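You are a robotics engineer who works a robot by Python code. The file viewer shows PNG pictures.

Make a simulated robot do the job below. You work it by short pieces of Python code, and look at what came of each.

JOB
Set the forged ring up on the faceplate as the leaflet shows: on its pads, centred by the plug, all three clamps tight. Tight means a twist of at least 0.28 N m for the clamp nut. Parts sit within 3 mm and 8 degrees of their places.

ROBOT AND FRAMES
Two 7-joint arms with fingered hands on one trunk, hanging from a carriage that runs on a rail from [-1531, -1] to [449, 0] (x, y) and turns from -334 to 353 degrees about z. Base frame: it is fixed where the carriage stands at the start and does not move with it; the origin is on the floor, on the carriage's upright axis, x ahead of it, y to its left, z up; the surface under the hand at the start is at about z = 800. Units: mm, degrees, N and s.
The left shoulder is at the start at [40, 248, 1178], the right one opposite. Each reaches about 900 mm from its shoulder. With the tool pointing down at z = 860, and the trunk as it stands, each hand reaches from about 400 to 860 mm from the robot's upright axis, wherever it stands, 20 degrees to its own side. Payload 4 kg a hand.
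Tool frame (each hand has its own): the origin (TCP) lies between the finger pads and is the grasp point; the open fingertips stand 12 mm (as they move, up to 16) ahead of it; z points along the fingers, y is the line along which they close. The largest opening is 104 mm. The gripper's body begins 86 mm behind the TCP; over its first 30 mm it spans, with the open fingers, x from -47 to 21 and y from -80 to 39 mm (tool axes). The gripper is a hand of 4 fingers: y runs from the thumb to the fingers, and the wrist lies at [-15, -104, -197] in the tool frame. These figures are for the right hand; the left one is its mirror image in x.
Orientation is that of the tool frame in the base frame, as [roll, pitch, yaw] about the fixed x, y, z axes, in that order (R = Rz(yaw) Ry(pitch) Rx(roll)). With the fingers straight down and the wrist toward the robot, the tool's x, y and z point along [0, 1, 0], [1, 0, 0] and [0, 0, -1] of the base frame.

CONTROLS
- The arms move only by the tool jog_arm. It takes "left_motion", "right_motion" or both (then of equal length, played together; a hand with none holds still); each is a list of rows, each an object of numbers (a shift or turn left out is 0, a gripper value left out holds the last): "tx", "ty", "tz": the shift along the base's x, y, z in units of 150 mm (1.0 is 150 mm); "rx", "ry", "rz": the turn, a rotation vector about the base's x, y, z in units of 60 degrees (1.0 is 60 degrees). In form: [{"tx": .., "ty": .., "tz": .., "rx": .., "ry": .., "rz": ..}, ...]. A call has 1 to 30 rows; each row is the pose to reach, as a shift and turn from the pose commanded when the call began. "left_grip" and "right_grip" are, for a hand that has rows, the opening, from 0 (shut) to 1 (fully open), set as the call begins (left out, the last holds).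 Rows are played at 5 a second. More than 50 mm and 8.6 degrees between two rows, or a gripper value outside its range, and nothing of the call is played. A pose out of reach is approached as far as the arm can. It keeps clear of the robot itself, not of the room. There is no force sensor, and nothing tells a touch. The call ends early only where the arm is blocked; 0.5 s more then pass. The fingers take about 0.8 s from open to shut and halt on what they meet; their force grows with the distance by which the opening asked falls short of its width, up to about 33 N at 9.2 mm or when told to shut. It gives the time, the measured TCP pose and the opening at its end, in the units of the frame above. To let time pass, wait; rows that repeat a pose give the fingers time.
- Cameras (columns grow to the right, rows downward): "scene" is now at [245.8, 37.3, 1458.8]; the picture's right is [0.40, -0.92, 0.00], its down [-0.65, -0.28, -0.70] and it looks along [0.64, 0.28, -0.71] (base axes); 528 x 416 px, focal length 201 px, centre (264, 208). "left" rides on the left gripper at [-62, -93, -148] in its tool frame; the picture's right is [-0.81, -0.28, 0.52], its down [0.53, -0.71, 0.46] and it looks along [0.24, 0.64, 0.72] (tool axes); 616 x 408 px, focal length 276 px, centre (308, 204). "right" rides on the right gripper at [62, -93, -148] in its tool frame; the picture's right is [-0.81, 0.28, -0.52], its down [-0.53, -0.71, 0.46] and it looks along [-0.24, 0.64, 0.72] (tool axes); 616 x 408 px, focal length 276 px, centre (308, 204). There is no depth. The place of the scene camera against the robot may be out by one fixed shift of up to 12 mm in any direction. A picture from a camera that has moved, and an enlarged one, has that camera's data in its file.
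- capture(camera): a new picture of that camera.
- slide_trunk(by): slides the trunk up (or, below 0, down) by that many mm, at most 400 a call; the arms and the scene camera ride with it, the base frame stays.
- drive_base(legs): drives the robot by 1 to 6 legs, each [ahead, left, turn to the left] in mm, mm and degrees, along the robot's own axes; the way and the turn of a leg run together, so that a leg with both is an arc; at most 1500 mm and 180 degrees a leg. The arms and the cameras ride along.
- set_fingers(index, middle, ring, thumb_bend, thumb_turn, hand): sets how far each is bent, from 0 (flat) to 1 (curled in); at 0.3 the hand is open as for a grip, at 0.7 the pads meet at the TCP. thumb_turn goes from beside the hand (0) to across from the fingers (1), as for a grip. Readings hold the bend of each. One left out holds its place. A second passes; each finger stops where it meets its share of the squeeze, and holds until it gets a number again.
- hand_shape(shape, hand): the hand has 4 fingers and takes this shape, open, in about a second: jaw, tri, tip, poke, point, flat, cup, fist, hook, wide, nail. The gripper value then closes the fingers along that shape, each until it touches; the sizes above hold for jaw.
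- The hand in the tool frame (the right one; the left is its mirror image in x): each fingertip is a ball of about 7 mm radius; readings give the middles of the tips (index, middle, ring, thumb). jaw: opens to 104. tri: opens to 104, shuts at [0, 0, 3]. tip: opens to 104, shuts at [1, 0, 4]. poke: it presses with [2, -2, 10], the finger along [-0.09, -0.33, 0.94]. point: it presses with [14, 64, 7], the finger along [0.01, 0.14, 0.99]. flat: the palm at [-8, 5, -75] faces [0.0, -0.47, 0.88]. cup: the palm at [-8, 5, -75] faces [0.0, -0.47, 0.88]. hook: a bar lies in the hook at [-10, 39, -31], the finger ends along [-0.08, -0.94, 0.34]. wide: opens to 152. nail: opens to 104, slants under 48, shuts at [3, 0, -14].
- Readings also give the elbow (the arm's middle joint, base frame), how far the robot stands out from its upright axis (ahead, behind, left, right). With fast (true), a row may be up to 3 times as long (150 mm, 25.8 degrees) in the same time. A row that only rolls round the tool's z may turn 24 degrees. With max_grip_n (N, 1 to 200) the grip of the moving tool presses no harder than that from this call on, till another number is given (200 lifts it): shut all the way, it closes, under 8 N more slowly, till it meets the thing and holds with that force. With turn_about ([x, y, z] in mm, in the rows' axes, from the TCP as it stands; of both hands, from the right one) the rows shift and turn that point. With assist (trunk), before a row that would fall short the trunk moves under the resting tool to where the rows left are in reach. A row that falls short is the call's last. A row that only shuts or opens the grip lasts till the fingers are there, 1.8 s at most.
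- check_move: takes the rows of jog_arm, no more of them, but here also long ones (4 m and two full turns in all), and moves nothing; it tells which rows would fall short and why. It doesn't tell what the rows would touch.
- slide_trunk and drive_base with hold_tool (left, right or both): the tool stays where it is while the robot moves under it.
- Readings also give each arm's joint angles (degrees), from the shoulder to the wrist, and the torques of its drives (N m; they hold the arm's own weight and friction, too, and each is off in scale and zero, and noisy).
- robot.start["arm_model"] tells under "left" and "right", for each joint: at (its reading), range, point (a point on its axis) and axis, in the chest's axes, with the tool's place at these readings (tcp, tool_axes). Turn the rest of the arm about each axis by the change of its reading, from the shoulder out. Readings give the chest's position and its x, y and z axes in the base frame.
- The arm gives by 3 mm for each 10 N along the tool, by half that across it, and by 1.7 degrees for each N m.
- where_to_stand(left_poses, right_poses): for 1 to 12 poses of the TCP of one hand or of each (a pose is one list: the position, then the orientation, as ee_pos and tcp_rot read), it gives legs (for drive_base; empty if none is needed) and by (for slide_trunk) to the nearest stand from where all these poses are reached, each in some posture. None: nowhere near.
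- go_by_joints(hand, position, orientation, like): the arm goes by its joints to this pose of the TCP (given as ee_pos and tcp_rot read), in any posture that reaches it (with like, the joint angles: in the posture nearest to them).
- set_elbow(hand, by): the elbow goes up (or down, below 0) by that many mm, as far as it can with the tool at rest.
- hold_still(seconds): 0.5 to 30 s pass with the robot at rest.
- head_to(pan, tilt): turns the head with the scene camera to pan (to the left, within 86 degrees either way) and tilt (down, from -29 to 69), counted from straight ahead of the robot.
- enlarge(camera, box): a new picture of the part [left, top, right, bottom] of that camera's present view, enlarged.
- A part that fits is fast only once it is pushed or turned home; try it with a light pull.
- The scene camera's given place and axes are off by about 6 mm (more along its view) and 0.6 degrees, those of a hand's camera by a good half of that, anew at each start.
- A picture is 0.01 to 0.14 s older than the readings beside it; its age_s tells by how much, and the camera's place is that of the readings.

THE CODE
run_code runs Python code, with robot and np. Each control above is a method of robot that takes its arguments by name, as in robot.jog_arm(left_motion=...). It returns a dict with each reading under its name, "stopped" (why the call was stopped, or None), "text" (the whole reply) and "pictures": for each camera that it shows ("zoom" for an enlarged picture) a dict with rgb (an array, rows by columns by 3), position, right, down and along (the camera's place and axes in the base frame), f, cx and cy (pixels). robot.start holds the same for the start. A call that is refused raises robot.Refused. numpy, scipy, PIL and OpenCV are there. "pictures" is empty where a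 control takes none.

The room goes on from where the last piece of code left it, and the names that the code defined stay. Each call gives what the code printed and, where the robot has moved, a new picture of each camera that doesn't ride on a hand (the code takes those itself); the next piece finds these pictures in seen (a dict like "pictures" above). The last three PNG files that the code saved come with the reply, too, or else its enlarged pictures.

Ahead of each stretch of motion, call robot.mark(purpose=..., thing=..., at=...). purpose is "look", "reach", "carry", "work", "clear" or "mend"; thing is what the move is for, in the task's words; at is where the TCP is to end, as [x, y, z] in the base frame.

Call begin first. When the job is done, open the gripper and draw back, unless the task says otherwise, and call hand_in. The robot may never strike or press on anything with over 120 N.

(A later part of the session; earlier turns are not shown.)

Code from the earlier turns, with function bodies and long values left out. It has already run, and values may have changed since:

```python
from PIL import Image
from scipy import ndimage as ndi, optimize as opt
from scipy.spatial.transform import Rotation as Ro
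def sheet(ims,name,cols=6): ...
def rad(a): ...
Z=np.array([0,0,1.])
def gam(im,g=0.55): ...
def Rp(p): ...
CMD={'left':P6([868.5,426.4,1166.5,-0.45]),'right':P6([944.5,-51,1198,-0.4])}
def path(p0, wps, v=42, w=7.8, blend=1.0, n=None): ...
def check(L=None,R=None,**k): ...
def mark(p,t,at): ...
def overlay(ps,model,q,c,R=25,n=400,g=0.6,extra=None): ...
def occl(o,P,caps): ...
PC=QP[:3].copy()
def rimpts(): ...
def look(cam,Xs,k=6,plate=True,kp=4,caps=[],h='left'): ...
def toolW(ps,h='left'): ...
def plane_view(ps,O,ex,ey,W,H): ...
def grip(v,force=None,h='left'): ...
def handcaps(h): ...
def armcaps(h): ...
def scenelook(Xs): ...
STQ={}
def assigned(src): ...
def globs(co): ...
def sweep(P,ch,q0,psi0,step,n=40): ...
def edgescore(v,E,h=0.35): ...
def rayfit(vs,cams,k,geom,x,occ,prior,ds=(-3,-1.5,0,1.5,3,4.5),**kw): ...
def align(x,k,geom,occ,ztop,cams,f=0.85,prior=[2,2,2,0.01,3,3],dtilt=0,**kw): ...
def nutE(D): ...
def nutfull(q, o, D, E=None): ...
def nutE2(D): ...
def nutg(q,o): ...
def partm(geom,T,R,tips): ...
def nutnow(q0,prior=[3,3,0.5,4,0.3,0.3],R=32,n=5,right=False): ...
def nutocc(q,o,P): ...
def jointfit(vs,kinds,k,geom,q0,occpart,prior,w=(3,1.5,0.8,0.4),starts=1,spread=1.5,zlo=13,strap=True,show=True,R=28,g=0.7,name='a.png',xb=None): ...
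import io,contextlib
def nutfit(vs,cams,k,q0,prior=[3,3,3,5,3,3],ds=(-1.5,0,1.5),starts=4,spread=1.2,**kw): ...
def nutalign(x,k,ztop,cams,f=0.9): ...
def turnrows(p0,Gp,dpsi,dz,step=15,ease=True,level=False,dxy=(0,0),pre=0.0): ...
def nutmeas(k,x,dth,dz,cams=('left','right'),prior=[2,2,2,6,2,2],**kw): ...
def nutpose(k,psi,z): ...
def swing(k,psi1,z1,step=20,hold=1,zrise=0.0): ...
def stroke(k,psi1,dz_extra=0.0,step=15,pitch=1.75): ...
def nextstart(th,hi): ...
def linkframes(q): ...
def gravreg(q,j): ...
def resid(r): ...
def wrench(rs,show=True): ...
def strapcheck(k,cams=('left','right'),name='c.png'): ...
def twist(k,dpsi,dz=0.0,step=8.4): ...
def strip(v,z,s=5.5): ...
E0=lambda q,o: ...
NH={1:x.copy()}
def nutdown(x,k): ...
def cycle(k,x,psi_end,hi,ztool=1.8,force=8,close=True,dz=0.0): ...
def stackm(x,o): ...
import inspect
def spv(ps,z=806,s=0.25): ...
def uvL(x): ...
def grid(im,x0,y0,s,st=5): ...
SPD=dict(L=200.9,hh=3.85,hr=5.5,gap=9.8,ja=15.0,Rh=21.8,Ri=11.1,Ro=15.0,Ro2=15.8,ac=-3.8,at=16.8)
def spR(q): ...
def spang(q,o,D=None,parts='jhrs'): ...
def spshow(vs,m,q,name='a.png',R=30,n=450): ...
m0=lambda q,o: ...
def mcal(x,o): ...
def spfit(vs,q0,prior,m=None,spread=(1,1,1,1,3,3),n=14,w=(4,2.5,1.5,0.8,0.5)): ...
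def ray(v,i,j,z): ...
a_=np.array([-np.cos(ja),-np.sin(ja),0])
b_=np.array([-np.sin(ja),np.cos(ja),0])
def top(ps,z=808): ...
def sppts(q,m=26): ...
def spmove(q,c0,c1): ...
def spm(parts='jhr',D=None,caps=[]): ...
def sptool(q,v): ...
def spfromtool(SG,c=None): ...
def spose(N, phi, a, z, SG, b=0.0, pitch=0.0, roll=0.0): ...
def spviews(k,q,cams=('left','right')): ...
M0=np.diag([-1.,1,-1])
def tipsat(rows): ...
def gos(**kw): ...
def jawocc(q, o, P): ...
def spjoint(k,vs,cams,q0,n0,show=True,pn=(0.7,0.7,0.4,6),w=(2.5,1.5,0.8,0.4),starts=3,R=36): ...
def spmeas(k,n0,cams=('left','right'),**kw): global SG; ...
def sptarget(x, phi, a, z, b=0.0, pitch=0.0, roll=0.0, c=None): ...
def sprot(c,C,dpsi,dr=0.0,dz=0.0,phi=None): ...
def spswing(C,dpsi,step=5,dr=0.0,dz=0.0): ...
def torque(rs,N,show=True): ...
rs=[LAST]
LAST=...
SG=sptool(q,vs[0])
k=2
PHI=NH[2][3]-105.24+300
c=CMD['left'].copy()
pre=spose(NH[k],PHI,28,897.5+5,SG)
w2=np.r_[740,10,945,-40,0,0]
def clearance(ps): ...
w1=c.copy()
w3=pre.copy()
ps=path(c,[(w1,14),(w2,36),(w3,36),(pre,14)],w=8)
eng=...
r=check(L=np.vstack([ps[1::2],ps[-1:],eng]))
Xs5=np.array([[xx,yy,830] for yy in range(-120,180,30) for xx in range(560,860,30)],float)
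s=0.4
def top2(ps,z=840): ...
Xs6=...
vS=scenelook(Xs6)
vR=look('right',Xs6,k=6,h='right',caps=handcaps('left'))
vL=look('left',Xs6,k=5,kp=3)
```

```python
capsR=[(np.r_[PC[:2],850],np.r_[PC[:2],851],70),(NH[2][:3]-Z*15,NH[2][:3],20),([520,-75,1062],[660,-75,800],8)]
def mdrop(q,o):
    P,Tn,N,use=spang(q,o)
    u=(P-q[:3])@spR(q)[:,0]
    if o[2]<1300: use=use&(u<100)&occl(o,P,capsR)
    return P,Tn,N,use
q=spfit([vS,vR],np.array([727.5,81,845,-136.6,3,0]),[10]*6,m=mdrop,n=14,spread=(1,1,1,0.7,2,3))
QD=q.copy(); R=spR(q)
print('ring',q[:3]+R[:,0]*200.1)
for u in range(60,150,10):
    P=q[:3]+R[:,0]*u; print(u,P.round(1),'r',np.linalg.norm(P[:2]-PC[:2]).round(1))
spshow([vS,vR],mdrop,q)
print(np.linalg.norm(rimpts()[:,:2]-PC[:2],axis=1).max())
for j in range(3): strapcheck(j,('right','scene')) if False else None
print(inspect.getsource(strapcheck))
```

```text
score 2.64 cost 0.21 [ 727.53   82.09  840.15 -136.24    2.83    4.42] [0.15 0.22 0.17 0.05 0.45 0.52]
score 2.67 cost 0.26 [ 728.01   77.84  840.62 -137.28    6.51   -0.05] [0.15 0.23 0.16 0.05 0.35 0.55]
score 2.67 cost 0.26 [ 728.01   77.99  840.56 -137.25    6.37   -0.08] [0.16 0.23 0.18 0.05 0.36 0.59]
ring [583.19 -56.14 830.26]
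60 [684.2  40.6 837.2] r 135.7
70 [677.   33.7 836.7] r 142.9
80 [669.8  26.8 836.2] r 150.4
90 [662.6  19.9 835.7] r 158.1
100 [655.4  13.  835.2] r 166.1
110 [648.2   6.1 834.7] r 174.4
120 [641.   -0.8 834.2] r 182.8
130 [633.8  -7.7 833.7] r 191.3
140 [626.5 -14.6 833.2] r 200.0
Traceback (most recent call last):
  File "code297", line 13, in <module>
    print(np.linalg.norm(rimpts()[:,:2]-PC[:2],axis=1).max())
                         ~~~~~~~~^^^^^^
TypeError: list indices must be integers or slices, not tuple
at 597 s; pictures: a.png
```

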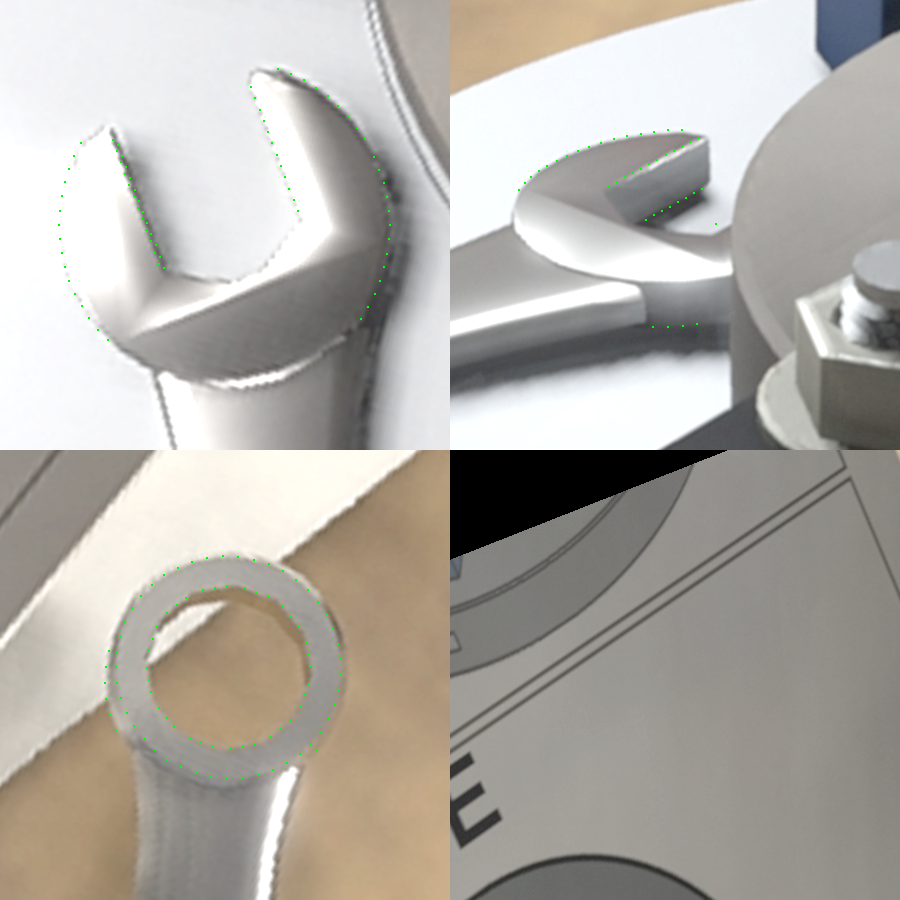

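```python
Xs7=np.array([[xx,yy,800] for yy in range(-200,500,100) for xx in range(380,800,100)],float)
vS2=look('scene',Xs7,k=2.5,kp=6,caps=armcaps('left')+armcaps('right')+handcaps('left'))
s=0.7
Image.fromarray(grid(gam(plane_view(vS2,[800,500,799.2],[0,-s,0],[-s,0,0],int(700/s),int(420/s)),0.7),800,500,s,50)).save('a.png')
print(np.linalg.norm(np.array(rimpts())[:,:2]-PC[:2],axis=1).max())
print(STQ)
```

```text
plate scene [819.7   36.52 835.45   0.2   -0.01   0.  ] cost 0.04 sd [0.21 0.21 0.86 0.1  0.15 0.15] n 47
160.00000000000006
{1: array([775.33, 112.73, 875.23, 120.24,   0.  ,   0.  ]), 0: array([908.18,  37.72, 875.23,   2.18,   0.  ,   0.  ]), 2: array([775.62, -39.02, 875.23, 240.02,   0.  ,   0.  ])}
at 597 s; pictures: a.png
```

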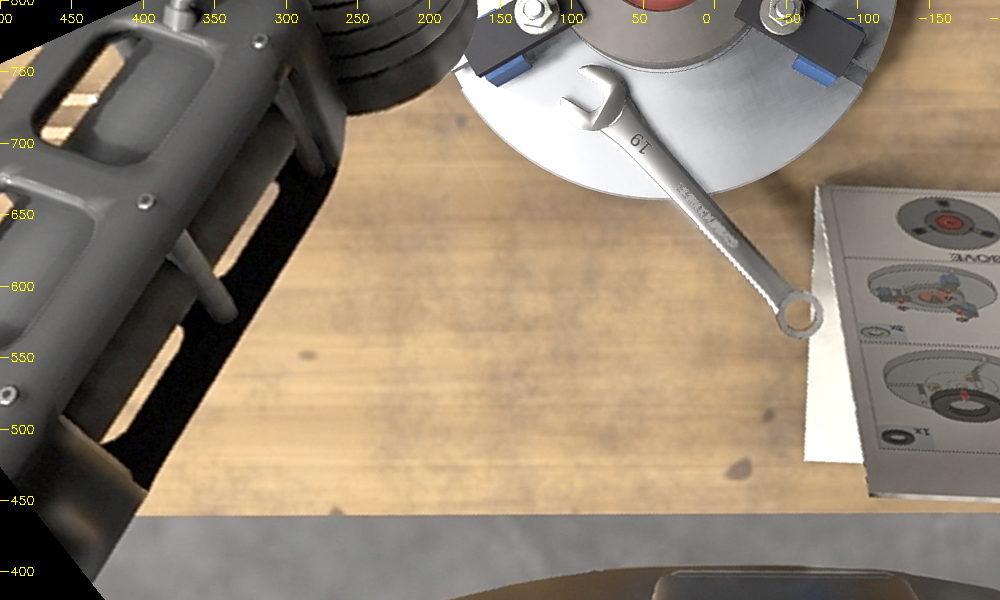

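```python
def mdrop2(x,o): return mdrop(x,o)
q=spfit([vS,vR],np.array([727.5,82,839.6,-136.3,1.0,0]),[3,3,0.6,3,0.4,1.5],m=mdrop,n=5,spread=(0.5,0.5,0.3,0.3,0.2,0.5),w=(2,1.2,0.7))
QD=q.copy()
def gripat(q,u,depth=2.5,yoff=-1.3):
    Rs=spR(np.r_[q[:5],0]); R=Rs@M0.T; P=q[:3]+Rs[:,0]*u-R@np.array([0,yoff,depth])
    s=opt.least_squares(lambda y: Ro.from_matrix(Rp(np.r_[0,0,0,y])@R.T).as_rotvec(),[q[3]+90,0,0]).x
    return np.r_[P,s]
g=gripat(QD,132); print(g)
for tp in ([8.7,22,4],[-8.3,22,4],[0,-23,3]):
    P=g[:3]+Rp(g)@tp; print(P.round(1),'r',np.linalg.norm(P[:2]-PC[:2]).round(1))
c=CMD['left'].copy()
w1=c.copy(); w1[2]=932; w1[:2]+=[-12,5]; w1[3]-=6
w2=np.r_[700,-20,930,-25,0,0]
w3=g.copy(); w3[2]=890
w4=g.copy(); w4[2]+=20
ps=path(c,[(w1,24),w2,(w3,36),(w4,16)],w=8.2)
print(ps.round(0)); r=check(L=ps)
qe=np.r_[0,0,0,-162,11.3,0]; Cn=PC+160*rad(190); qe[:3]=Cn-spR(qe)@[48,0,-2.7]; print(qe,qe[:3]+spR(qe)[:,0]*200)
g2=gripat(qe,132); g3=gripat(qe,93); print(g2,g3)
r=check(L=np.vstack([ps[1::2],[g,g2,g3]]))
```

```text
score 2.54 cost 0.43 [ 727.79   82.36  838.93 -136.31    1.4     0.91] [0.13 0.17 0.16 0.05 0.33 0.49]
score 2.52 cost 0.47 [ 727.76   82.45  839.   -136.28    1.38    1.14] [0.12 0.17 0.16 0.05 0.33 0.52]
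score 2.51 cost 0.47 [ 727.81   82.53  839.09 -136.27    1.26    1.54] [0.13 0.17 0.18 0.05 0.33 0.6 ]
[633.23  -9.78 838.21 -46.31   0.97  -1.01]
[654.8 -19.6 834.4] r 174.4
[642.5 -31.3 834. ] r 189.9
[617.4   6.9 835.2] r 204.6
[[894. -76. 913.  66.   3.   3.]
 [885. -73. 925.  61.   3.   3.]
 [871. -68. 932.  54.   3.   3.]
 [854. -63. 932.  47.   3.   2.]
 [837. -59. 931.  39.   2.   2.]
 [821. -54. 931.  31.   2.   2.]
 [804. -49. 931.  23.   2.   2.]
 [787. -44. 931.  15.   1.   1.]
 [770. -40. 931.   8.   1.   1.]
 [753. -35. 931.  -0.   1.   1.]
 [737. -30. 930.  -8.   1.   1.]
 [720. -26. 930. -16.   0.   0.]
 [702. -21. 927. -24.   0.   0.]
 [680. -17. 918. -31.   0.  -0.]
 [656. -13. 903. -39.   1.  -1.]
 [639. -11. 889. -45.   1.  -1.]
 [633. -10. 873. -46.   1.  -1.]
 [633. -10. 862. -46.   1.  -1.]
 [633. -10. 858. -46.   1.  -1.]]
{'left': 19} every row is in reach
left fingertips at the last pose, as now bent (base frame): [[630.0, -19.0, 854.0], [642.0, -6.0, 855.0], [647.0, 9.0, 925.0], [631.0, -8.0, 856.0]]
[ 706.55   23.17  847.28 -162.     11.3     0.  ] [520.03 -37.44 808.09]
[583.38 -18.22 823.87 -72.     3.49 -10.75] [619.75  -6.4  831.51 -72.     3.49 -10.75]
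{'left': 12} every row is in reach
left fingertips at the last pose, as now bent (base frame): [[613.0, -13.0, 826.0], [630.0, -7.0, 830.0], [630.0, 1.0, 901.0], [619.0, -4.0, 829.0]]
at 597 s; pictures: scene
```

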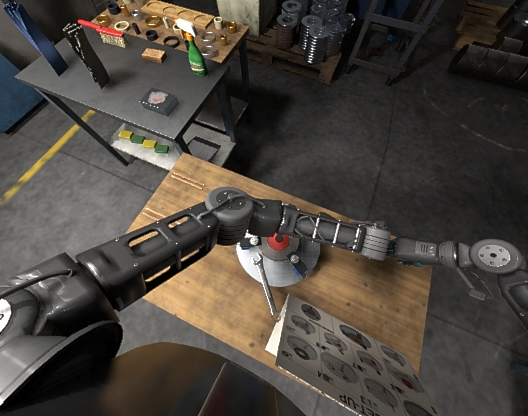

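```python
mark('mend','spanner (slipped onto the faceplate; pick it up again)',g)
gos(L=ps,lg=28/104,force=200); print(LAST['left_fingertips'])
def splook(q):
    with contextlib.redirect_stdout(io.StringIO()):
        return look('left',sppts(q),k=6,kp=3,caps=[(q[:3],q[:3]+spR(q)[:,0]*200,24)])
vL=splook(QD)
q=spfit([vL],QD,[5]*6,n=8,spread=(1,1,1,0.7,1,2)); sptool(q,vL); print(toolW(vL)[0]-CMD['left'][:3])
spshow([vL],spm(),q)
```

```text
left t 600.8 pose [632.8  -10.1  857.5  -46.4    0.9   -0.94] err [-0.43 -0.32 -0.71 -0.09 -0.07  0.07] open 29.0 
   q [64.4, 20.8, -133.3, 129.4, -3.6, -72.1, 94.0] elb [756.8, 341.8, 1188.9] tq [10.03, -0.26, 4.01, 5.19, -0.61, -0.01, 0.1]
[[-7.9, 20.6, 4.2], [9.5, 20.5, 4.2], [25.4, -7.6, -55.9], [0.5, -21.8, 3.5]]
score 2.10 cost 0.90 [ 728.31   81.78  839.27 -136.07    1.43    3.01] [0.08 0.07 0.12 0.06 0.1  0.26]
score 2.10 cost 0.90 [ 728.31   81.78  839.27 -136.07    1.43    3.01] [0.08 0.07 0.12 0.06 0.1  0.26]
score 2.10 cost 0.90 [ 728.31   81.78  839.27 -136.07    1.43    3.01] [0.08 0.07 0.12 0.06 0.1  0.26]
head in tool [132.86  -1.3   21.6 ] grip pt [36.86 -1.22 21.92] yaw,pitch,roll in hand [0.05 0.19 2.92]
[-0.13 -1.76 -0.2 ]
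at 601 s; pictures: scene, a.png
```

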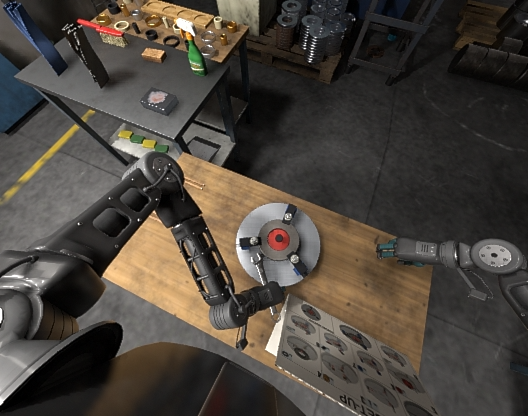

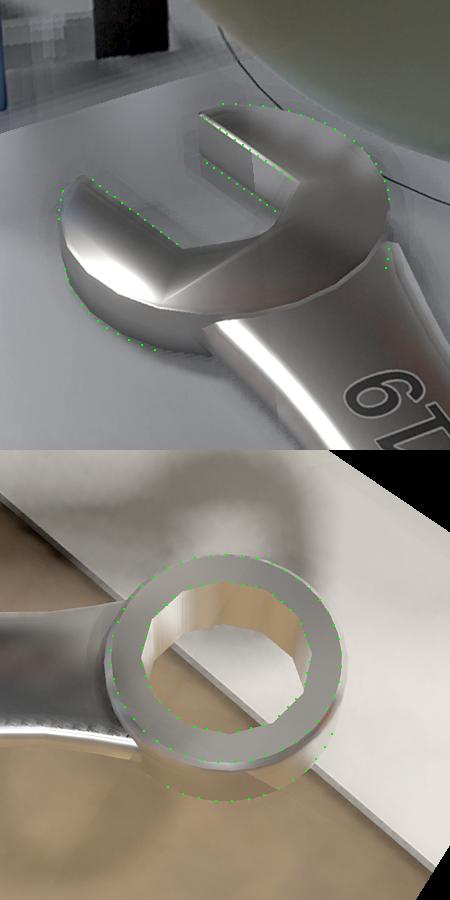

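```python
QD=q.copy()
c=CMD['left'].copy(); t=c.copy(); t[:3]+=Rp(c)@np.array([0,-0.3,19.2])
gos(L=[(t,7)]); wrench(LAST)
vL=splook(QD); q=spfit([vL],QD,[5]*6,n=4,spread=(1,1,1,0.7,1,2)); SG=sptool(q,vL)
hz=SG[0]+SG[1][:,0]*132; print('shaft at pinch',hz)
if abs(hz[2]-2.8)<1.2:
    grip(0,12); wrench(LAST)
    vL=splook(QD); q=spfit([vL],q,[5]*6,n=4,spread=(1,1,1,0.7,1,2)); SG=sptool(q,vL); print('shaft at pinch',SG[0]+SG[1][:,0]*132)
sheet([overlay(vL,spm(),q,q[:3],R=30,n=500),overlay(vL,spm(),q,q[:3]+spR(q)[:,0]*200,R=30,n=500),overlay(vL,None,None,CMD['left'][:3]-Z*3,R=30,n=500)],'a.png',3)
```

```text
left t 602.1 pose [632.    -8.7  839.8  -46.4    0.9   -0.94] err [-1.37  0.54  0.79 -0.09 -0.07  0.07] open 29.0 
   q [56.9, 25.1, -129.0, 126.1, -7.0, -69.5, 87.9] elb [730.6, 361.2, 1162.2] tq [9.0, -0.44, 3.51, 5.53, -0.66, -0.01, 0.03]
resid [-0.31  0.43 -0.85 -0.23 -0.07 -0.04 -0.02] F [ 0.1  0.2 -0.8] Tz -0.03 +- 0.06
score 1.86 cost 0.89 [ 727.95   82.14  840.34 -136.14    1.64    3.56] [0.07 0.07 0.1  0.06 0.09 0.27]
score 1.87 cost 0.90 [ 727.95   82.14  840.26 -136.13    1.63    3.65] [0.08 0.07 0.11 0.06 0.09 0.25]
score 1.88 cost 0.94 [ 727.95   82.14  840.26 -136.14    1.62    3.54] [0.08 0.07 0.11 0.06 0.09 0.27]
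head in tool [132.01  -1.42   1.8 ] grip pt [36.01 -1.22  2.36] yaw,pitch,roll in hand [0.12 0.33 3.39]
shaft at pinch [ 0.01 -1.15  2.57]
left t 603.2 pose [631.8   -8.8  839.9  -46.4    0.9   -0.94] err [-1.57  0.44  0.89 -0.09 -0.07  0.07] open 14.0 
   q [57.0, 25.1, -129.0, 126.1, -7.0, -69.5, 87.9] elb [730.6, 361.2, 1162.2] tq [9.22, -0.28, 4.25, 5.43, -0.56, 0.05, 0.08]
[[-8.3, 13.3, 3.4], [8.5, 13.9, 3.9], [25.4, -7.6, -55.9], [0.5, -16.9, 3.0]]
resid [-0.11  0.58 -0.12 -0.32  0.03  0.02  0.03] F [ 0.2 -0.3 -1.1] Tz 0.02 +- 0.06
score 1.76 cost 0.77 [ 729.06   80.53  840.39 -137.38    1.62    3.7 ] [0.07 0.06 0.1  0.06 0.09 0.26]
score 1.77 cost 0.94 [ 729.13   80.46  840.21 -137.4     1.58    3.78] [0.07 0.07 0.11 0.06 0.09 0.27]
score 1.13 cost 2.01 [ 729.36   80.17  836.87 -135.95    2.43   -6.63] [0.1  0.08 0.14 0.08 0.13 0.24]
head in tool [132.14   0.59   1.91] grip pt [36.16 -1.29  2.47] yaw,pitch,roll in hand [-1.13  0.33  3.54]
shaft at pinch [ 0.17 -2.    2.68]
at 603 s; pictures: scene, a.png
```

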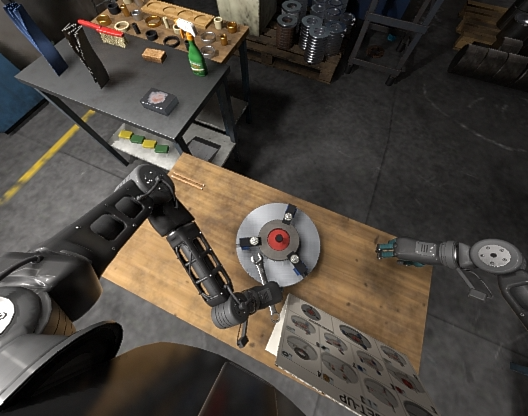

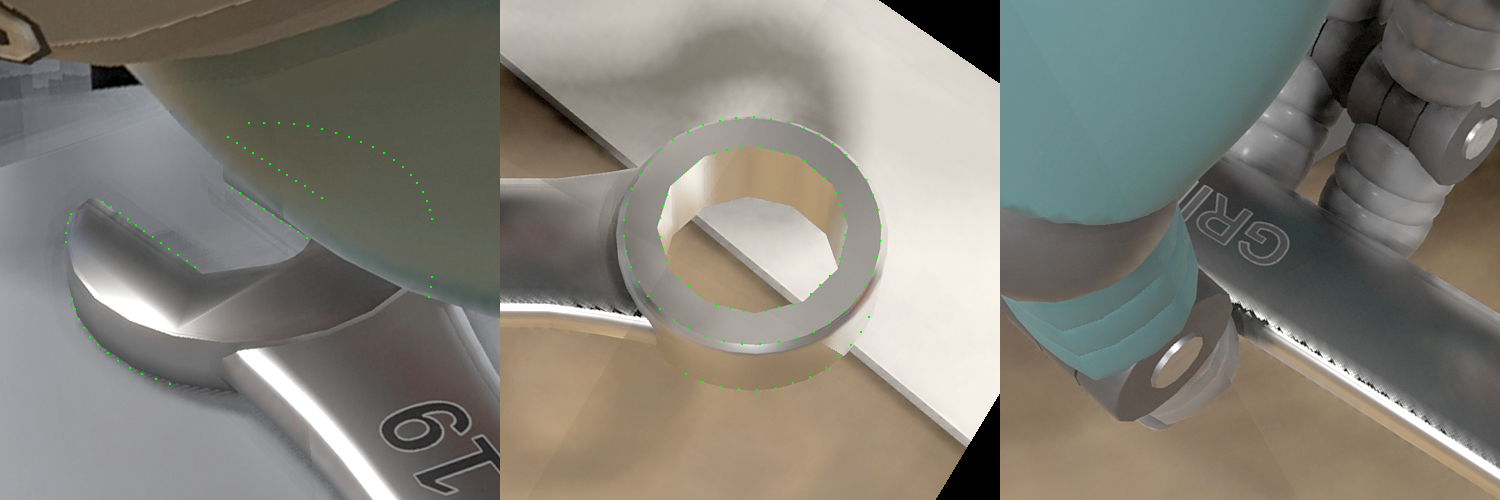

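```python
def handto(qw,q,c=None):
    c=CMD['left'] if c is None else c
    Rm=spR(qw)@spR(q).T; R=Rm@Rp(c); P=qw[:3]+Rm@(c[:3]-q[:3])
    s=opt.least_squares(lambda y: Ro.from_matrix(Rp(np.r_[0,0,0,y])@R.T).as_rotvec(),[c[3]+qw[3]-q[3],0,0]).x
    return np.r_[P,s]
q[2]-=0.7; q[5]=2.0
Cn=PC+160*rad(187)
qa=np.r_[0,0,0,-171,1.5,1]; qa[:3]=Cn+Z*2.0-spR(qa)@[50,0,-2.7]
qe=np.r_[0,0,0,-171,11.3,0]; qe[:3]=Cn-spR(qe)@[48,0,-2.7]
print(qa,qe,qe[:3]+spR(qe)@[216,0,-6])
c=CMD['left'].copy(); p1=handto(qa,q); p2=handto(qe,q)
ps=path(c,[(p1,14),(p2,7)],w=6); print(ps.round(1)); r=check(L=ps); assert 'every row is in reach' in r['text']
gos(L=ps); print(LAST['left_fingertips']); wrench(LAST)
q=spfromtool(SG); vL=splook(q); q=spfit([vL],q,[5]*6,n=6,spread=(1,1,1,0.7,1,2)); SG=sptool(q,vL); print('shaft at pinch',SG[0]+SG[1][:,0]*132)
print('ring edge',q[:3]+spR(q)@[215,0,-6],'shaft at rim',q[:3]+spR(q)@[48,0,-2.7],Cn)
spshow([vL],spm(),q)
```

```text
[ 710.34   24.92  841.24 -171.      1.5     1.  ] [ 707.02   24.35  847.28 -171.     11.3     0.  ] [498.97  -8.6  799.07]
[[630.9  -8.7 839.1 -47.9   1.   -1. ]
 [624.1  -7.1 839.3 -52.3   1.   -1. ]
 [614.8  -4.9 839.6 -58.2   1.1  -1. ]
 [605.5  -2.7 840.  -64.2   1.1  -1.1]
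 [596.2  -0.5 840.3 -70.1   1.1  -1.1]
 [587.3   1.6 840.3 -75.8   1.2  -1.3]
 [581.8   2.8 837.5 -79.2   1.7  -3. ]
 [580.2   2.9 831.4 -79.8   2.7  -6.6]
 [579.8   2.8 826.3 -79.7   3.5  -9.6]
 [579.6   2.8 824.5 -79.7   3.7 -10.6]]
{'left': 10} every row is in reach
left fingertips at the last pose, as now bent (base frame): [[574.0, -12.0, 818.0], [591.0, -10.0, 822.0], [592.0, 10.0, 884.0], [577.0, 18.0, 822.0]]
left t 605.7 pose [579.     2.6  824.3  -79.64   3.59 -10.83] err [-0.61 -0.19 -0.2   0.08 -0.16 -0.21] open 3.0 
   q [49.8, 30.3, -129.1, 127.0, -12.3, -58.4, 51.6] elb [694.6, 388.9, 1139.7] tq [7.83, -0.3, 3.27, 7.02, -0.5, 0.32, 0.08]
[[-8.3, 4.5, 2.7], [9.0, 2.4, 2.2], [24.9, -4.6, -65.0], [-1.0, -4.1, 1.2]]
resid [ 0.31  0.11 -0.13  0.47  0.    0.08  0.03] F [-0.4  0.3  1.1] Tz 0.01 +- 0.07
score 0.47 cost 1.82 [ 709.64   27.99  845.46 -170.72    9.48   -4.3 ] [0.07 0.11 0.13 0.07 0.12 0.3 ]
score 0.35 cost 1.97 [ 707.18   23.13  846.08 -168.07   14.67    9.81] [0.11 0.11 0.18 0.09 0.15 0.49]
score 0.51 cost 2.16 [ 709.17   21.81  839.44 -172.8     6.85   -6.88] [0.07 0.1  0.15 0.08 0.13 0.31]
head in tool [134.52  -1.48   4.49] grip pt [38.58 -3.32  1.61] yaw,pitch,roll in hand [-1.1  -1.72 -2.56]
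shaft at pinch [ 2.6  -4.01  0.53]
ring edge [501.25  -5.59 804.17] shaft at rim [663.32  20.63 834.91] [661.05  17.07 835.23]
at 606 s; pictures: scene, a.png
```

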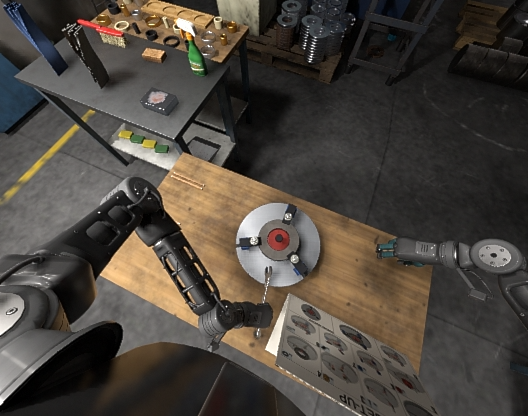

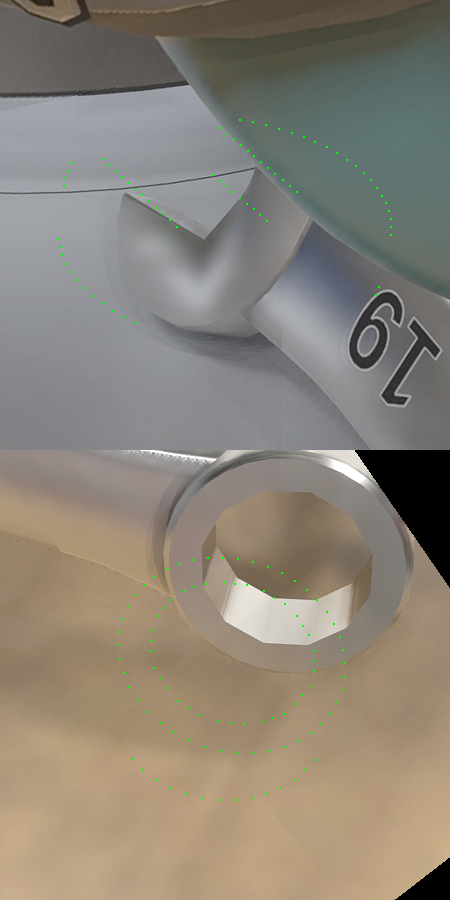

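```python
Xs8=np.array([[xx,yy,zz] for xx in range(480,750,20) for yy in(-40,-10,20,50) for zz in(800,840,880)],float)
with contextlib.redirect_stdout(io.StringIO()):
    vL=look('left',Xs8,k=4,kp=3,caps=[([710,25,850],[500,-10,820],30)]); vS=scenelook(Xs8); vR=look('right',Xs8,k=6,h='right',caps=handcaps('left'))
sheet([overlay(vL,None,None,[610,8,835],R=130,n=700,g=0.8),overlay(vS,None,None,[610,8,835],R=130,n=700,g=0.8),overlay(vR,None,None,[690,20,850],R=55,n=700,g=0.8),overlay(vL,None,None,CMD['left'][:3],R=35,n=700,g=0.8)],'a.png',2)
```

```text
at 606 s; pictures: a.png
```

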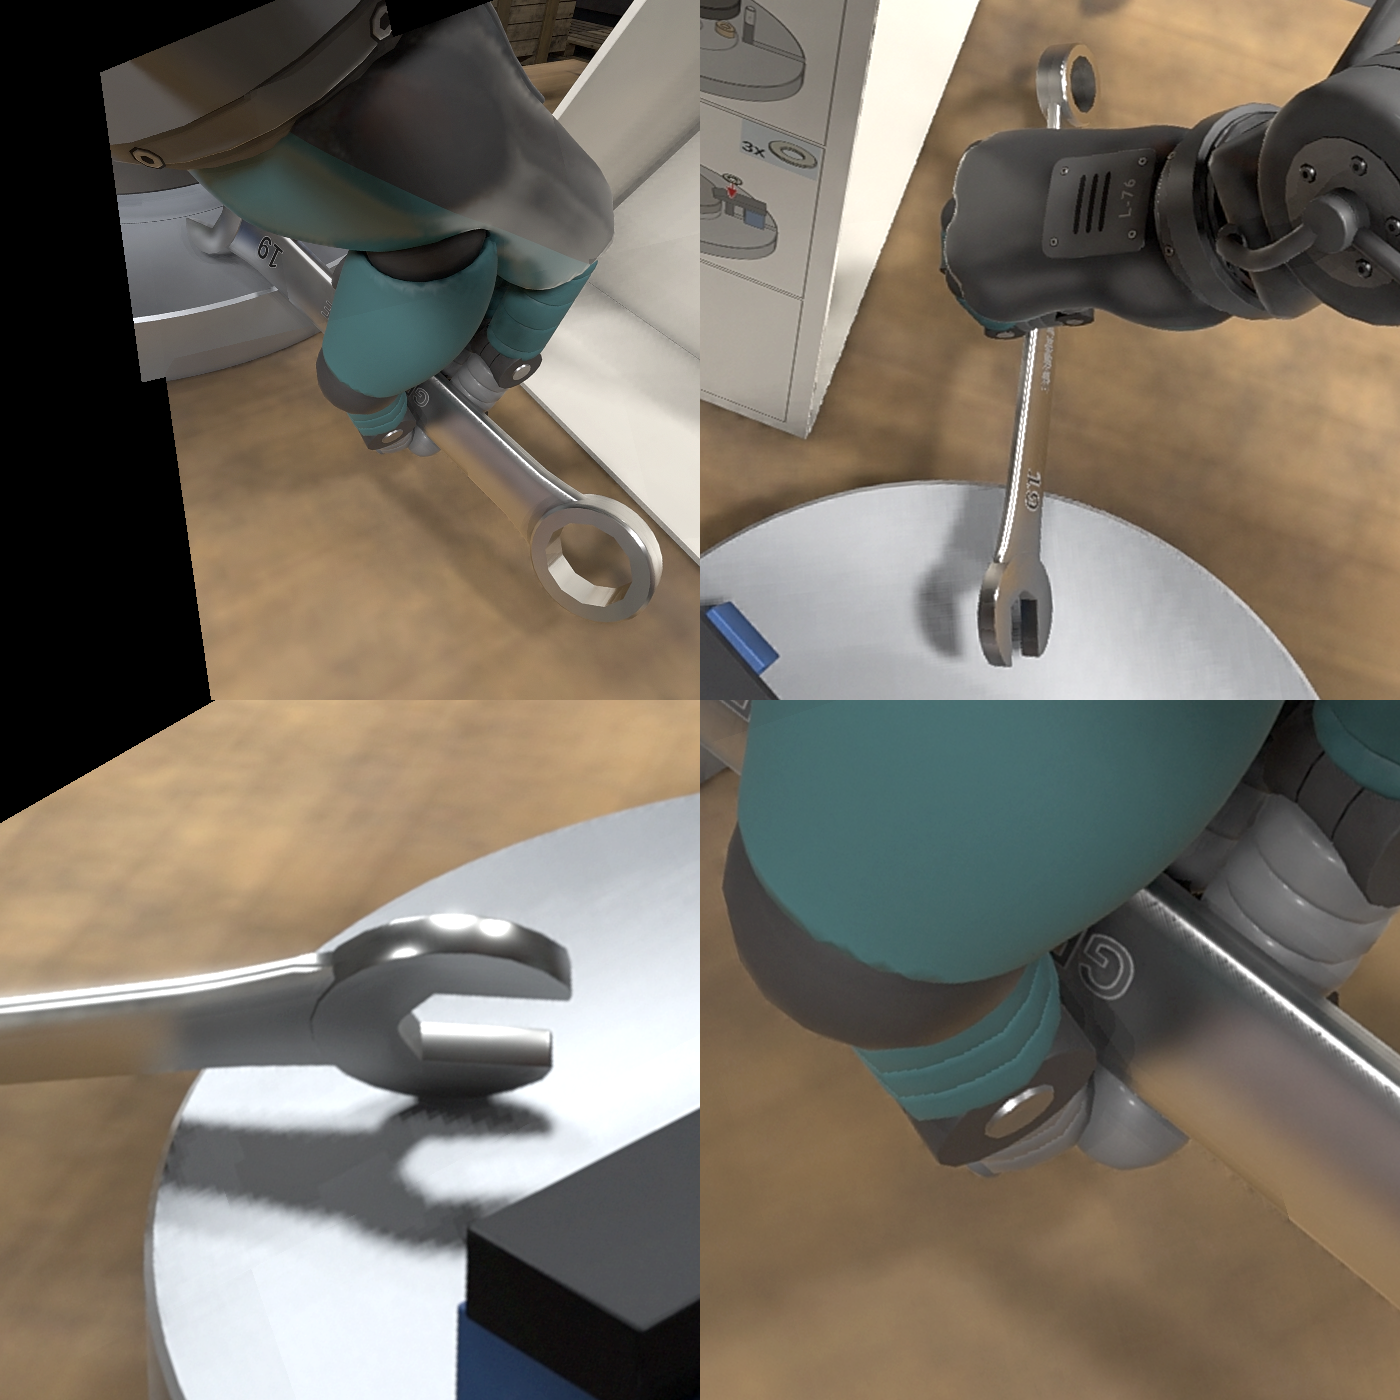

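```python
def pixray(v,c,R,n,i,j):
    o=v[0]['position'];c=np.array(c,float);d=(c-o)/np.linalg.norm(c-o);ex=np.cross(d,Z);ex/=np.linalg.norm(ex);ey=np.cross(d,ex);s=2*R/n
    X=c+(i*s-R)*ex+(j*s-R)*ey; return o,(X-o)/np.linalg.norm(X-o)
obs=[(pixray(vL,[610,8,835],130,700,590,563),[SPD['L'],0,SPD['hr']]),(pixray(vS,[610,8,835],130,700,1083-700,85),[SPD['L'],0,SPD['hr']]),
     (pixray(vS,[610,8,835],130,700,1011-700,667),a_*17.3+b_*9.86+Z*3.9),(pixray(vS,[610,8,835],130,700,1040-700,656),a_*17.3-b_*9.86+Z*3.9),
     (pixray(vR,[690,20,850],55,700,570,1000-700),a_*17.3+b_*9.86-Z*3.9),(pixray(vR,[690,20,850],55,700,552,1063-700),a_*17.3-b_*9.86-Z*3.9),(pixray(vR,[690,20,850],55,700,552,1031-700),a_*17.3-b_*9.86+Z*3.9)]
s=opt.least_squares(rs if callable(rs) else None,[710,25,855,-171,10,65]) if callable(rs) else None
def rs2(q):
    out=[]
    for (o,d),P in obs:
        X_=q[:3]+spR(q)@np.array(P)-o; out+=list(X_-d*(X_@d))
    return out
s=opt.least_squares(rs2,[710,25,855,-171,10,65]); print(s.x,np.abs(s.fun).max())
q=spfit([vL],s.x,[1.5,1.5,1.5,1,1,3],m=spm('r'),n=5,spread=(0.5,0.5,0.5,0.3,0.3,2)); SG=sptool(q,vL)
print('shaft at pinch',SG[0]+SG[1][:,0]*SG[0][0]); Rq=spR(q)
an=np.radians(np.arange(0,360,5.)); 
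for nm,cx,rr,hh in(('ring',200.1,16,6),('head',0,22,3.9)):
    P=np.vstack([np.c_[cx+rr*np.cos(an),rr*np.sin(an),0*an+sg*hh] for sg in(1,-1)])@Rq.T+q[:3]; print(nm,'lowest',P[P[:,2].argmin()])
spshow([vL,vS],spm(),q)
```

```text
[ 704.56   26.61  856.68 -167.02    8.81   61.8 ] 0.7760388211835902
score 2.06 cost 0.35 [ 704.88   26.39  856.38 -167.1     8.99   61.85] [0.29 1.19 1.31 0.34 0.38 0.44]
score 2.06 cost 0.35 [ 704.88   26.39  856.38 -167.1     8.99   61.85] [0.29 1.19 1.31 0.34 0.38 0.44]
score 2.06 cost 0.35 [ 704.88   26.39  856.38 -167.1     8.99   61.85] [0.29 1.19 1.31 0.34 0.38 0.44]
head in tool [131.93  -0.71  -6.93] grip pt [ 36.09   3.42 -10.8 ] yaw,pitch,roll in hand [ 2.47 -2.31 62.86]
shaft at pinch [  0.23   4.97 -12.24]
ring lowest [511.62 -15.69 808.14]
head lowest [702.88  32.89 835.1 ]
at 606 s; pictures: a.png
```

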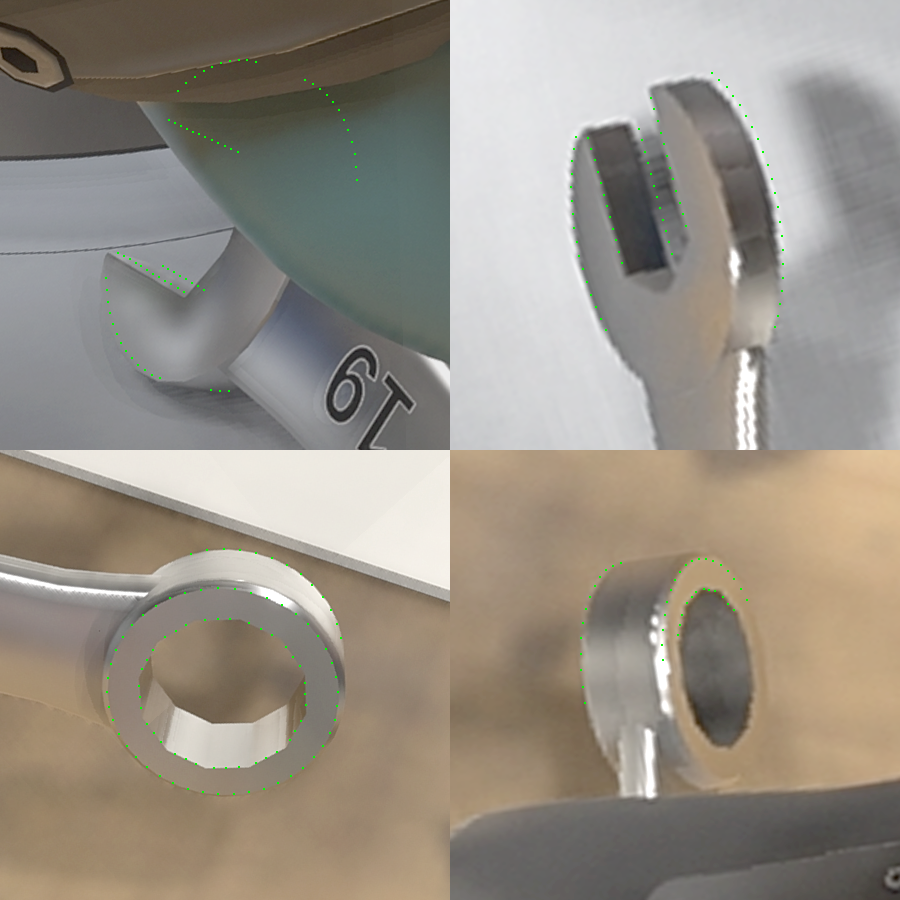

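```python
c=CMD['left'].copy(); R=Rp(c)
t=c.copy(); t[2]-=7.5
mark('mend','spanner (rolled onto its edge; lay it flat on rim and bench)',t)
gos(L=[(t,4)]); wrench(LAST); print(LAST['left_fingertips'])
t1=t.copy(); t1[:3]+=R@np.array([0,5,0])
gos(L=np.array([t+(t1-t)*f for f in(0.3,0.7,1)]),lg=14/104,force=200,quiet=True)
t2=t.copy(); t2[:3]+=R@np.array([0,16,-2])
gos(L=np.array([t1+(t2-t1)*f for f in(0.3,0.7,1)]),lg=33/104); print(LAST['left_fingertips']); wrench(LAST)
q=np.array([707,12,847.3,-167.5,11.3,0]); vL=splook(q)
q=spfit([vL],q,[10]*6,n=14,spread=(2,2,1,1,1,3)); SG=sptool(q,vL)
spshow([vL],spm(),q)
```

```text
left t 606.8 pose [579.5    3.9  817.3  -79.64   3.59 -10.83] err [-0.11  1.11  0.3   0.08 -0.16 -0.21] open 2.1 
   q [49.2, 30.2, -129.1, 125.8, -12.8, -57.5, 51.9] elb [693.1, 388.4, 1137.1] tq [7.02, 0.0, 3.38, 6.9, -0.61, 0.42, 0.1]
resid [-0.44  0.42  0.    0.37 -0.12  0.18  0.05] F [-0.3 -0.6  0.4] Tz 0.02 +- 0.07
[[-8.3, 4.5, 2.7], [10.0, 1.8, 1.8], [24.9, -4.6, -65.0], [-0.8, -3.4, 0.2]]
left t 608.7 pose [581.6  -13.2  818.   -79.64   3.59 -10.83] err [-0.54 -0.13 -0.47  0.08 -0.16 -0.21] open 33.1 
   q [48.7, 27.7, -127.5, 124.6, -10.6, -58.4, 51.2] elb [696.1, 376.6, 1131.2] tq [7.3, -0.78, 3.94, 6.03, -0.39, 0.37, 0.05]
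[[-8.4, 23.5, 3.9], [8.7, 23.2, 4.4], [25.6, -7.2, -55.9], [-0.1, -24.0, 2.6]]
resid [-0.34  0.11  0.31 -0.46  0.11  0.12  0.  ] F [ 0.  -1.1 -1.9] Tz -0.01 +- 0.07
score 0.88 cost 1.73 [ 710.06   12.33  843.49 -167.48   13.21   -3.49] [0.1  0.11 0.14 0.09 0.14 0.27]
score 0.76 cost 1.73 [ 706.92   13.73  853.28 -166.53   16.92   -4.62] [0.11 0.1  0.12 0.09 0.14 0.27]
score 0.62 cost 1.67 [ 701.47   13.54  846.92 -169.      8.67   -6.59] [0.08 0.09 0.11 0.08 0.12 0.26]
head in tool [132.53  -2.25   0.15] grip pt [36.66  1.39  3.6 ] yaw,pitch,roll in hand [ 2.17  2.06 -2.43]
at 609 s; pictures: scene, a.png
```

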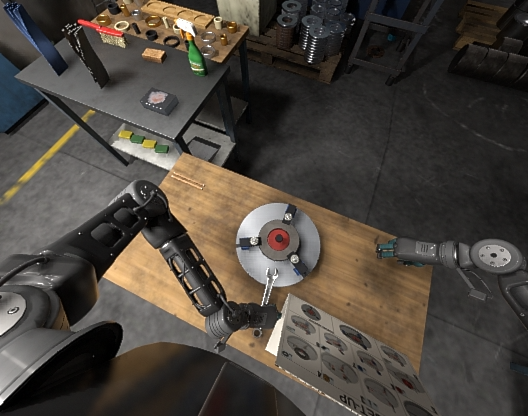

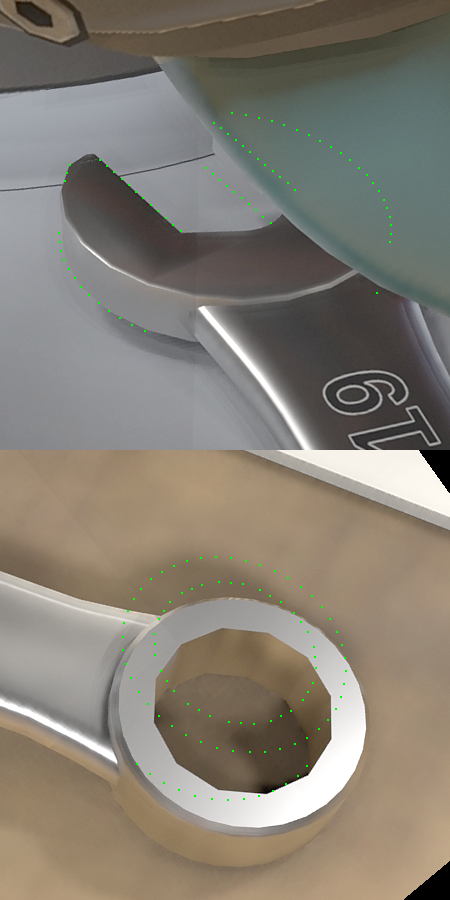

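```python
cR=q[:3]+spR(q)[:,0]*SPD['L']
obs=[(pixray(vL,cR,30,450,237,710-450),[SPD['L'],0,SPD['hr']]),(pixray(vL,q[:3],30,450,96,157),a_*17.3-b_*9.86+Z*3.9),(pixray(vL,q[:3],30,450,179,231),a_*-3.8-b_*9.86+Z*3.9)]
def rs3(q): return np.r_[rs2(q),(q[:3]+spR(q)@[215,0,-6])[2]-799.2,(q[4]-11.3)*0.5,q[5]*0.1]
s=opt.least_squares(rs3,[707,12,847,-170,11,0]); print(s.x,np.abs(s.fun).max())
def spm2(parts='jhr'):
    m1=spm(parts); T,R=toolW(vL); cch={}
    def m(q,o):
        P,Tn,N,use=m1(q,o)
        if np.linalg.norm(o-T)<220:
            key=tuple(np.round(q[:6]/2))
            if key not in cch:
                uv=uvL((P-T)@R); cch[key]=~((uv[:,0]<260)&((uv[:,0]-145)*(272-355)-(uv[:,1]-355)*(214-145)>-250))
            use=use&cch[key]
        return P,Tn,N,use
    return m
with contextlib.redirect_stdout(io.StringIO()): vS=scenelook(sppts(s.x)); vR=look('right',sppts(s.x),k=6,h='right',caps=handcaps('left'))
q=spfit([vL],s.x,[3]*6,m=spm2(),n=8,spread=(1,1,1,0.5,0.5,2)); SG=sptool(q,vL)
print('ring edge',q[:3]+spR(q)@[215,0,-6]); 
for u in(40,45,50,55,91): P=q[:3]+spR(q)@[u,0,-2.7]; print(u,P,np.linalg.norm(P[:2]-PC[:2]))
spshow([vL,vS,vR],spm2(),q)
```

```text
[ 707.97   12.44  845.57 -171.33   10.85    2.78] 0.33100066675805806
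score 2.81 cost 0.72 [ 707.09   12.47  846.31 -170.98   11.38    2.44] [0.06 0.09 0.14 0.06 0.1  0.33]
score 2.81 cost 0.72 [ 707.09   12.47  846.31 -170.98   11.38    2.44] [0.06 0.09 0.14 0.06 0.1  0.33]
score 2.81 cost 0.72 [ 707.09   12.47  846.31 -170.98   11.38    2.44] [0.06 0.09 0.14 0.06 0.1  0.33]
head in tool [130.22  -3.01  -3.16] grip pt [34.25 -5.17 -2.63] yaw,pitch,roll in hand [-1.29  0.32  4.17]
ring edge [500.13 -20.63 797.99]
40 [668.91   6.29 835.77] 153.959054217648
45 [664.06   5.52 834.78] 158.8567607665207
50 [659.22   4.75 833.79] 163.7547015572515
55 [654.38   3.99 832.81] 168.65285618159987
91 [619.53  -1.54 825.7 ] 203.92448685503166
at 609 s; pictures: a.png
```

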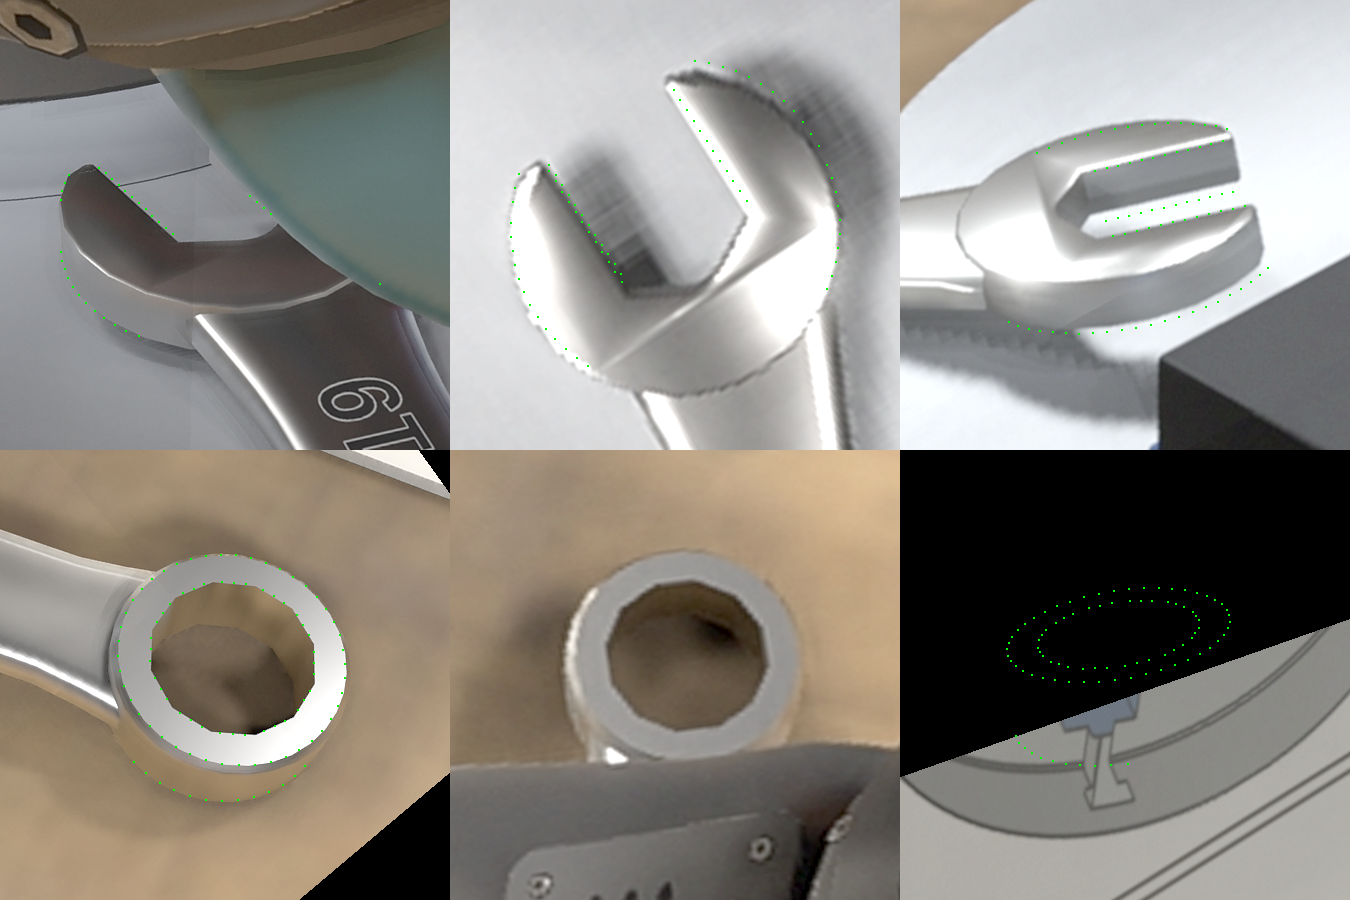

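```python
def handgrip(q,u,depth,yoff,hroll,T_,R_,c=None):
    # commanded pose that puts shaft point u at tool (0,yoff,depth), with the given roll in the hand
    c=CMD['left'] if c is None else c
    Rw=spR(q)@(M0@Ro.from_euler('X',hroll,degrees=True).as_matrix()).T; Pw=q[:3]+spR(q)[:,0]*u-Rw@np.array([0,yoff,depth])
    Rm=Rw@R_.T; R=Rm@Rp(c); P=c[:3]+(Pw-T_)
    s=opt.least_squares(lambda y: Ro.from_matrix(Rp(np.r_[0,0,0,y])@R.T).as_rotvec(),[q[3]+90,0,0]).x
    return np.r_[P,s]
T_,R_=toolW(vL); qq=q.copy(); qq[5]=1.0
g=handgrip(qq,91.5,3.1,-0.8,-1.9,T_,R_); print(g,CMD['left'])
c=CMD['left'].copy(); w1=c+(g-c)*0.25; w1[:3]+=Rp(c)@np.array([0,-2.5,0])
mark('mend','spanner (grip anew at its balance point)',g)
gos(L=[(w1,9),(g,11)],lg=31/104); print(LAST['left_fingertips']); wrench(LAST)
vL=splook(q); q=spfit([vL],q,[3]*6,n=6,spread=(0.7,0.7,0.7,0.5,0.5,2)); SG=sptool(q,vL); print('shaft at pinch',SG[0]+SG[1][:,0]*91.5)
spshow([vL],spm(),q)
```

```text
[617.62  -2.15 831.74 -81.48  -0.81 -11.67] [582.14 -13.07 818.47 -79.72   3.75 -10.62]
left t 610.3 pose [617.4   -1.9  831.9  -81.66  -0.88 -11.66] err [-0.22  0.25  0.16 -0.18 -0.08  0.01] open 31.7 
   q [53.7, 34.1, -127.2, 126.4, -12.0, -48.6, 50.3] elb [701.4, 403.2, 1162.1] tq [8.25, 0.89, 3.81, 6.35, -0.51, 0.31, 0.07]
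[[-9.2, 22.4, 3.8], [9.2, 22.3, 4.2], [25.1, -7.0, -55.5], [-0.1, -24.0, 2.6]]
resid [-0.32  0.87 -0.06  0.14 -0.03  0.03  0.02] F [-0.2  0.4  0.6] Tz 0.01 +- 0.07
score 2.84 cost 0.91 [ 706.8    12.6   845.88 -170.8    11.27    1.77] [0.11 0.11 0.12 0.07 0.1  0.23]
score 2.84 cost 0.91 [ 706.8    12.6   845.88 -170.8    11.27    1.77] [0.11 0.11 0.12 0.07 0.1  0.23]
score 2.84 cost 0.91 [ 706.8    12.6   845.88 -170.8    11.27    1.77] [0.11 0.11 0.12 0.07 0.1  0.23]
head in tool [90.96 -1.03  3.41] grip pt [-5.04 -0.21  3.43] yaw,pitch,roll in hand [ 0.49  0.01 -1.07]
shaft at pinch [-0.54 -0.25  3.43]
at 610 s; pictures: scene, a.png
```

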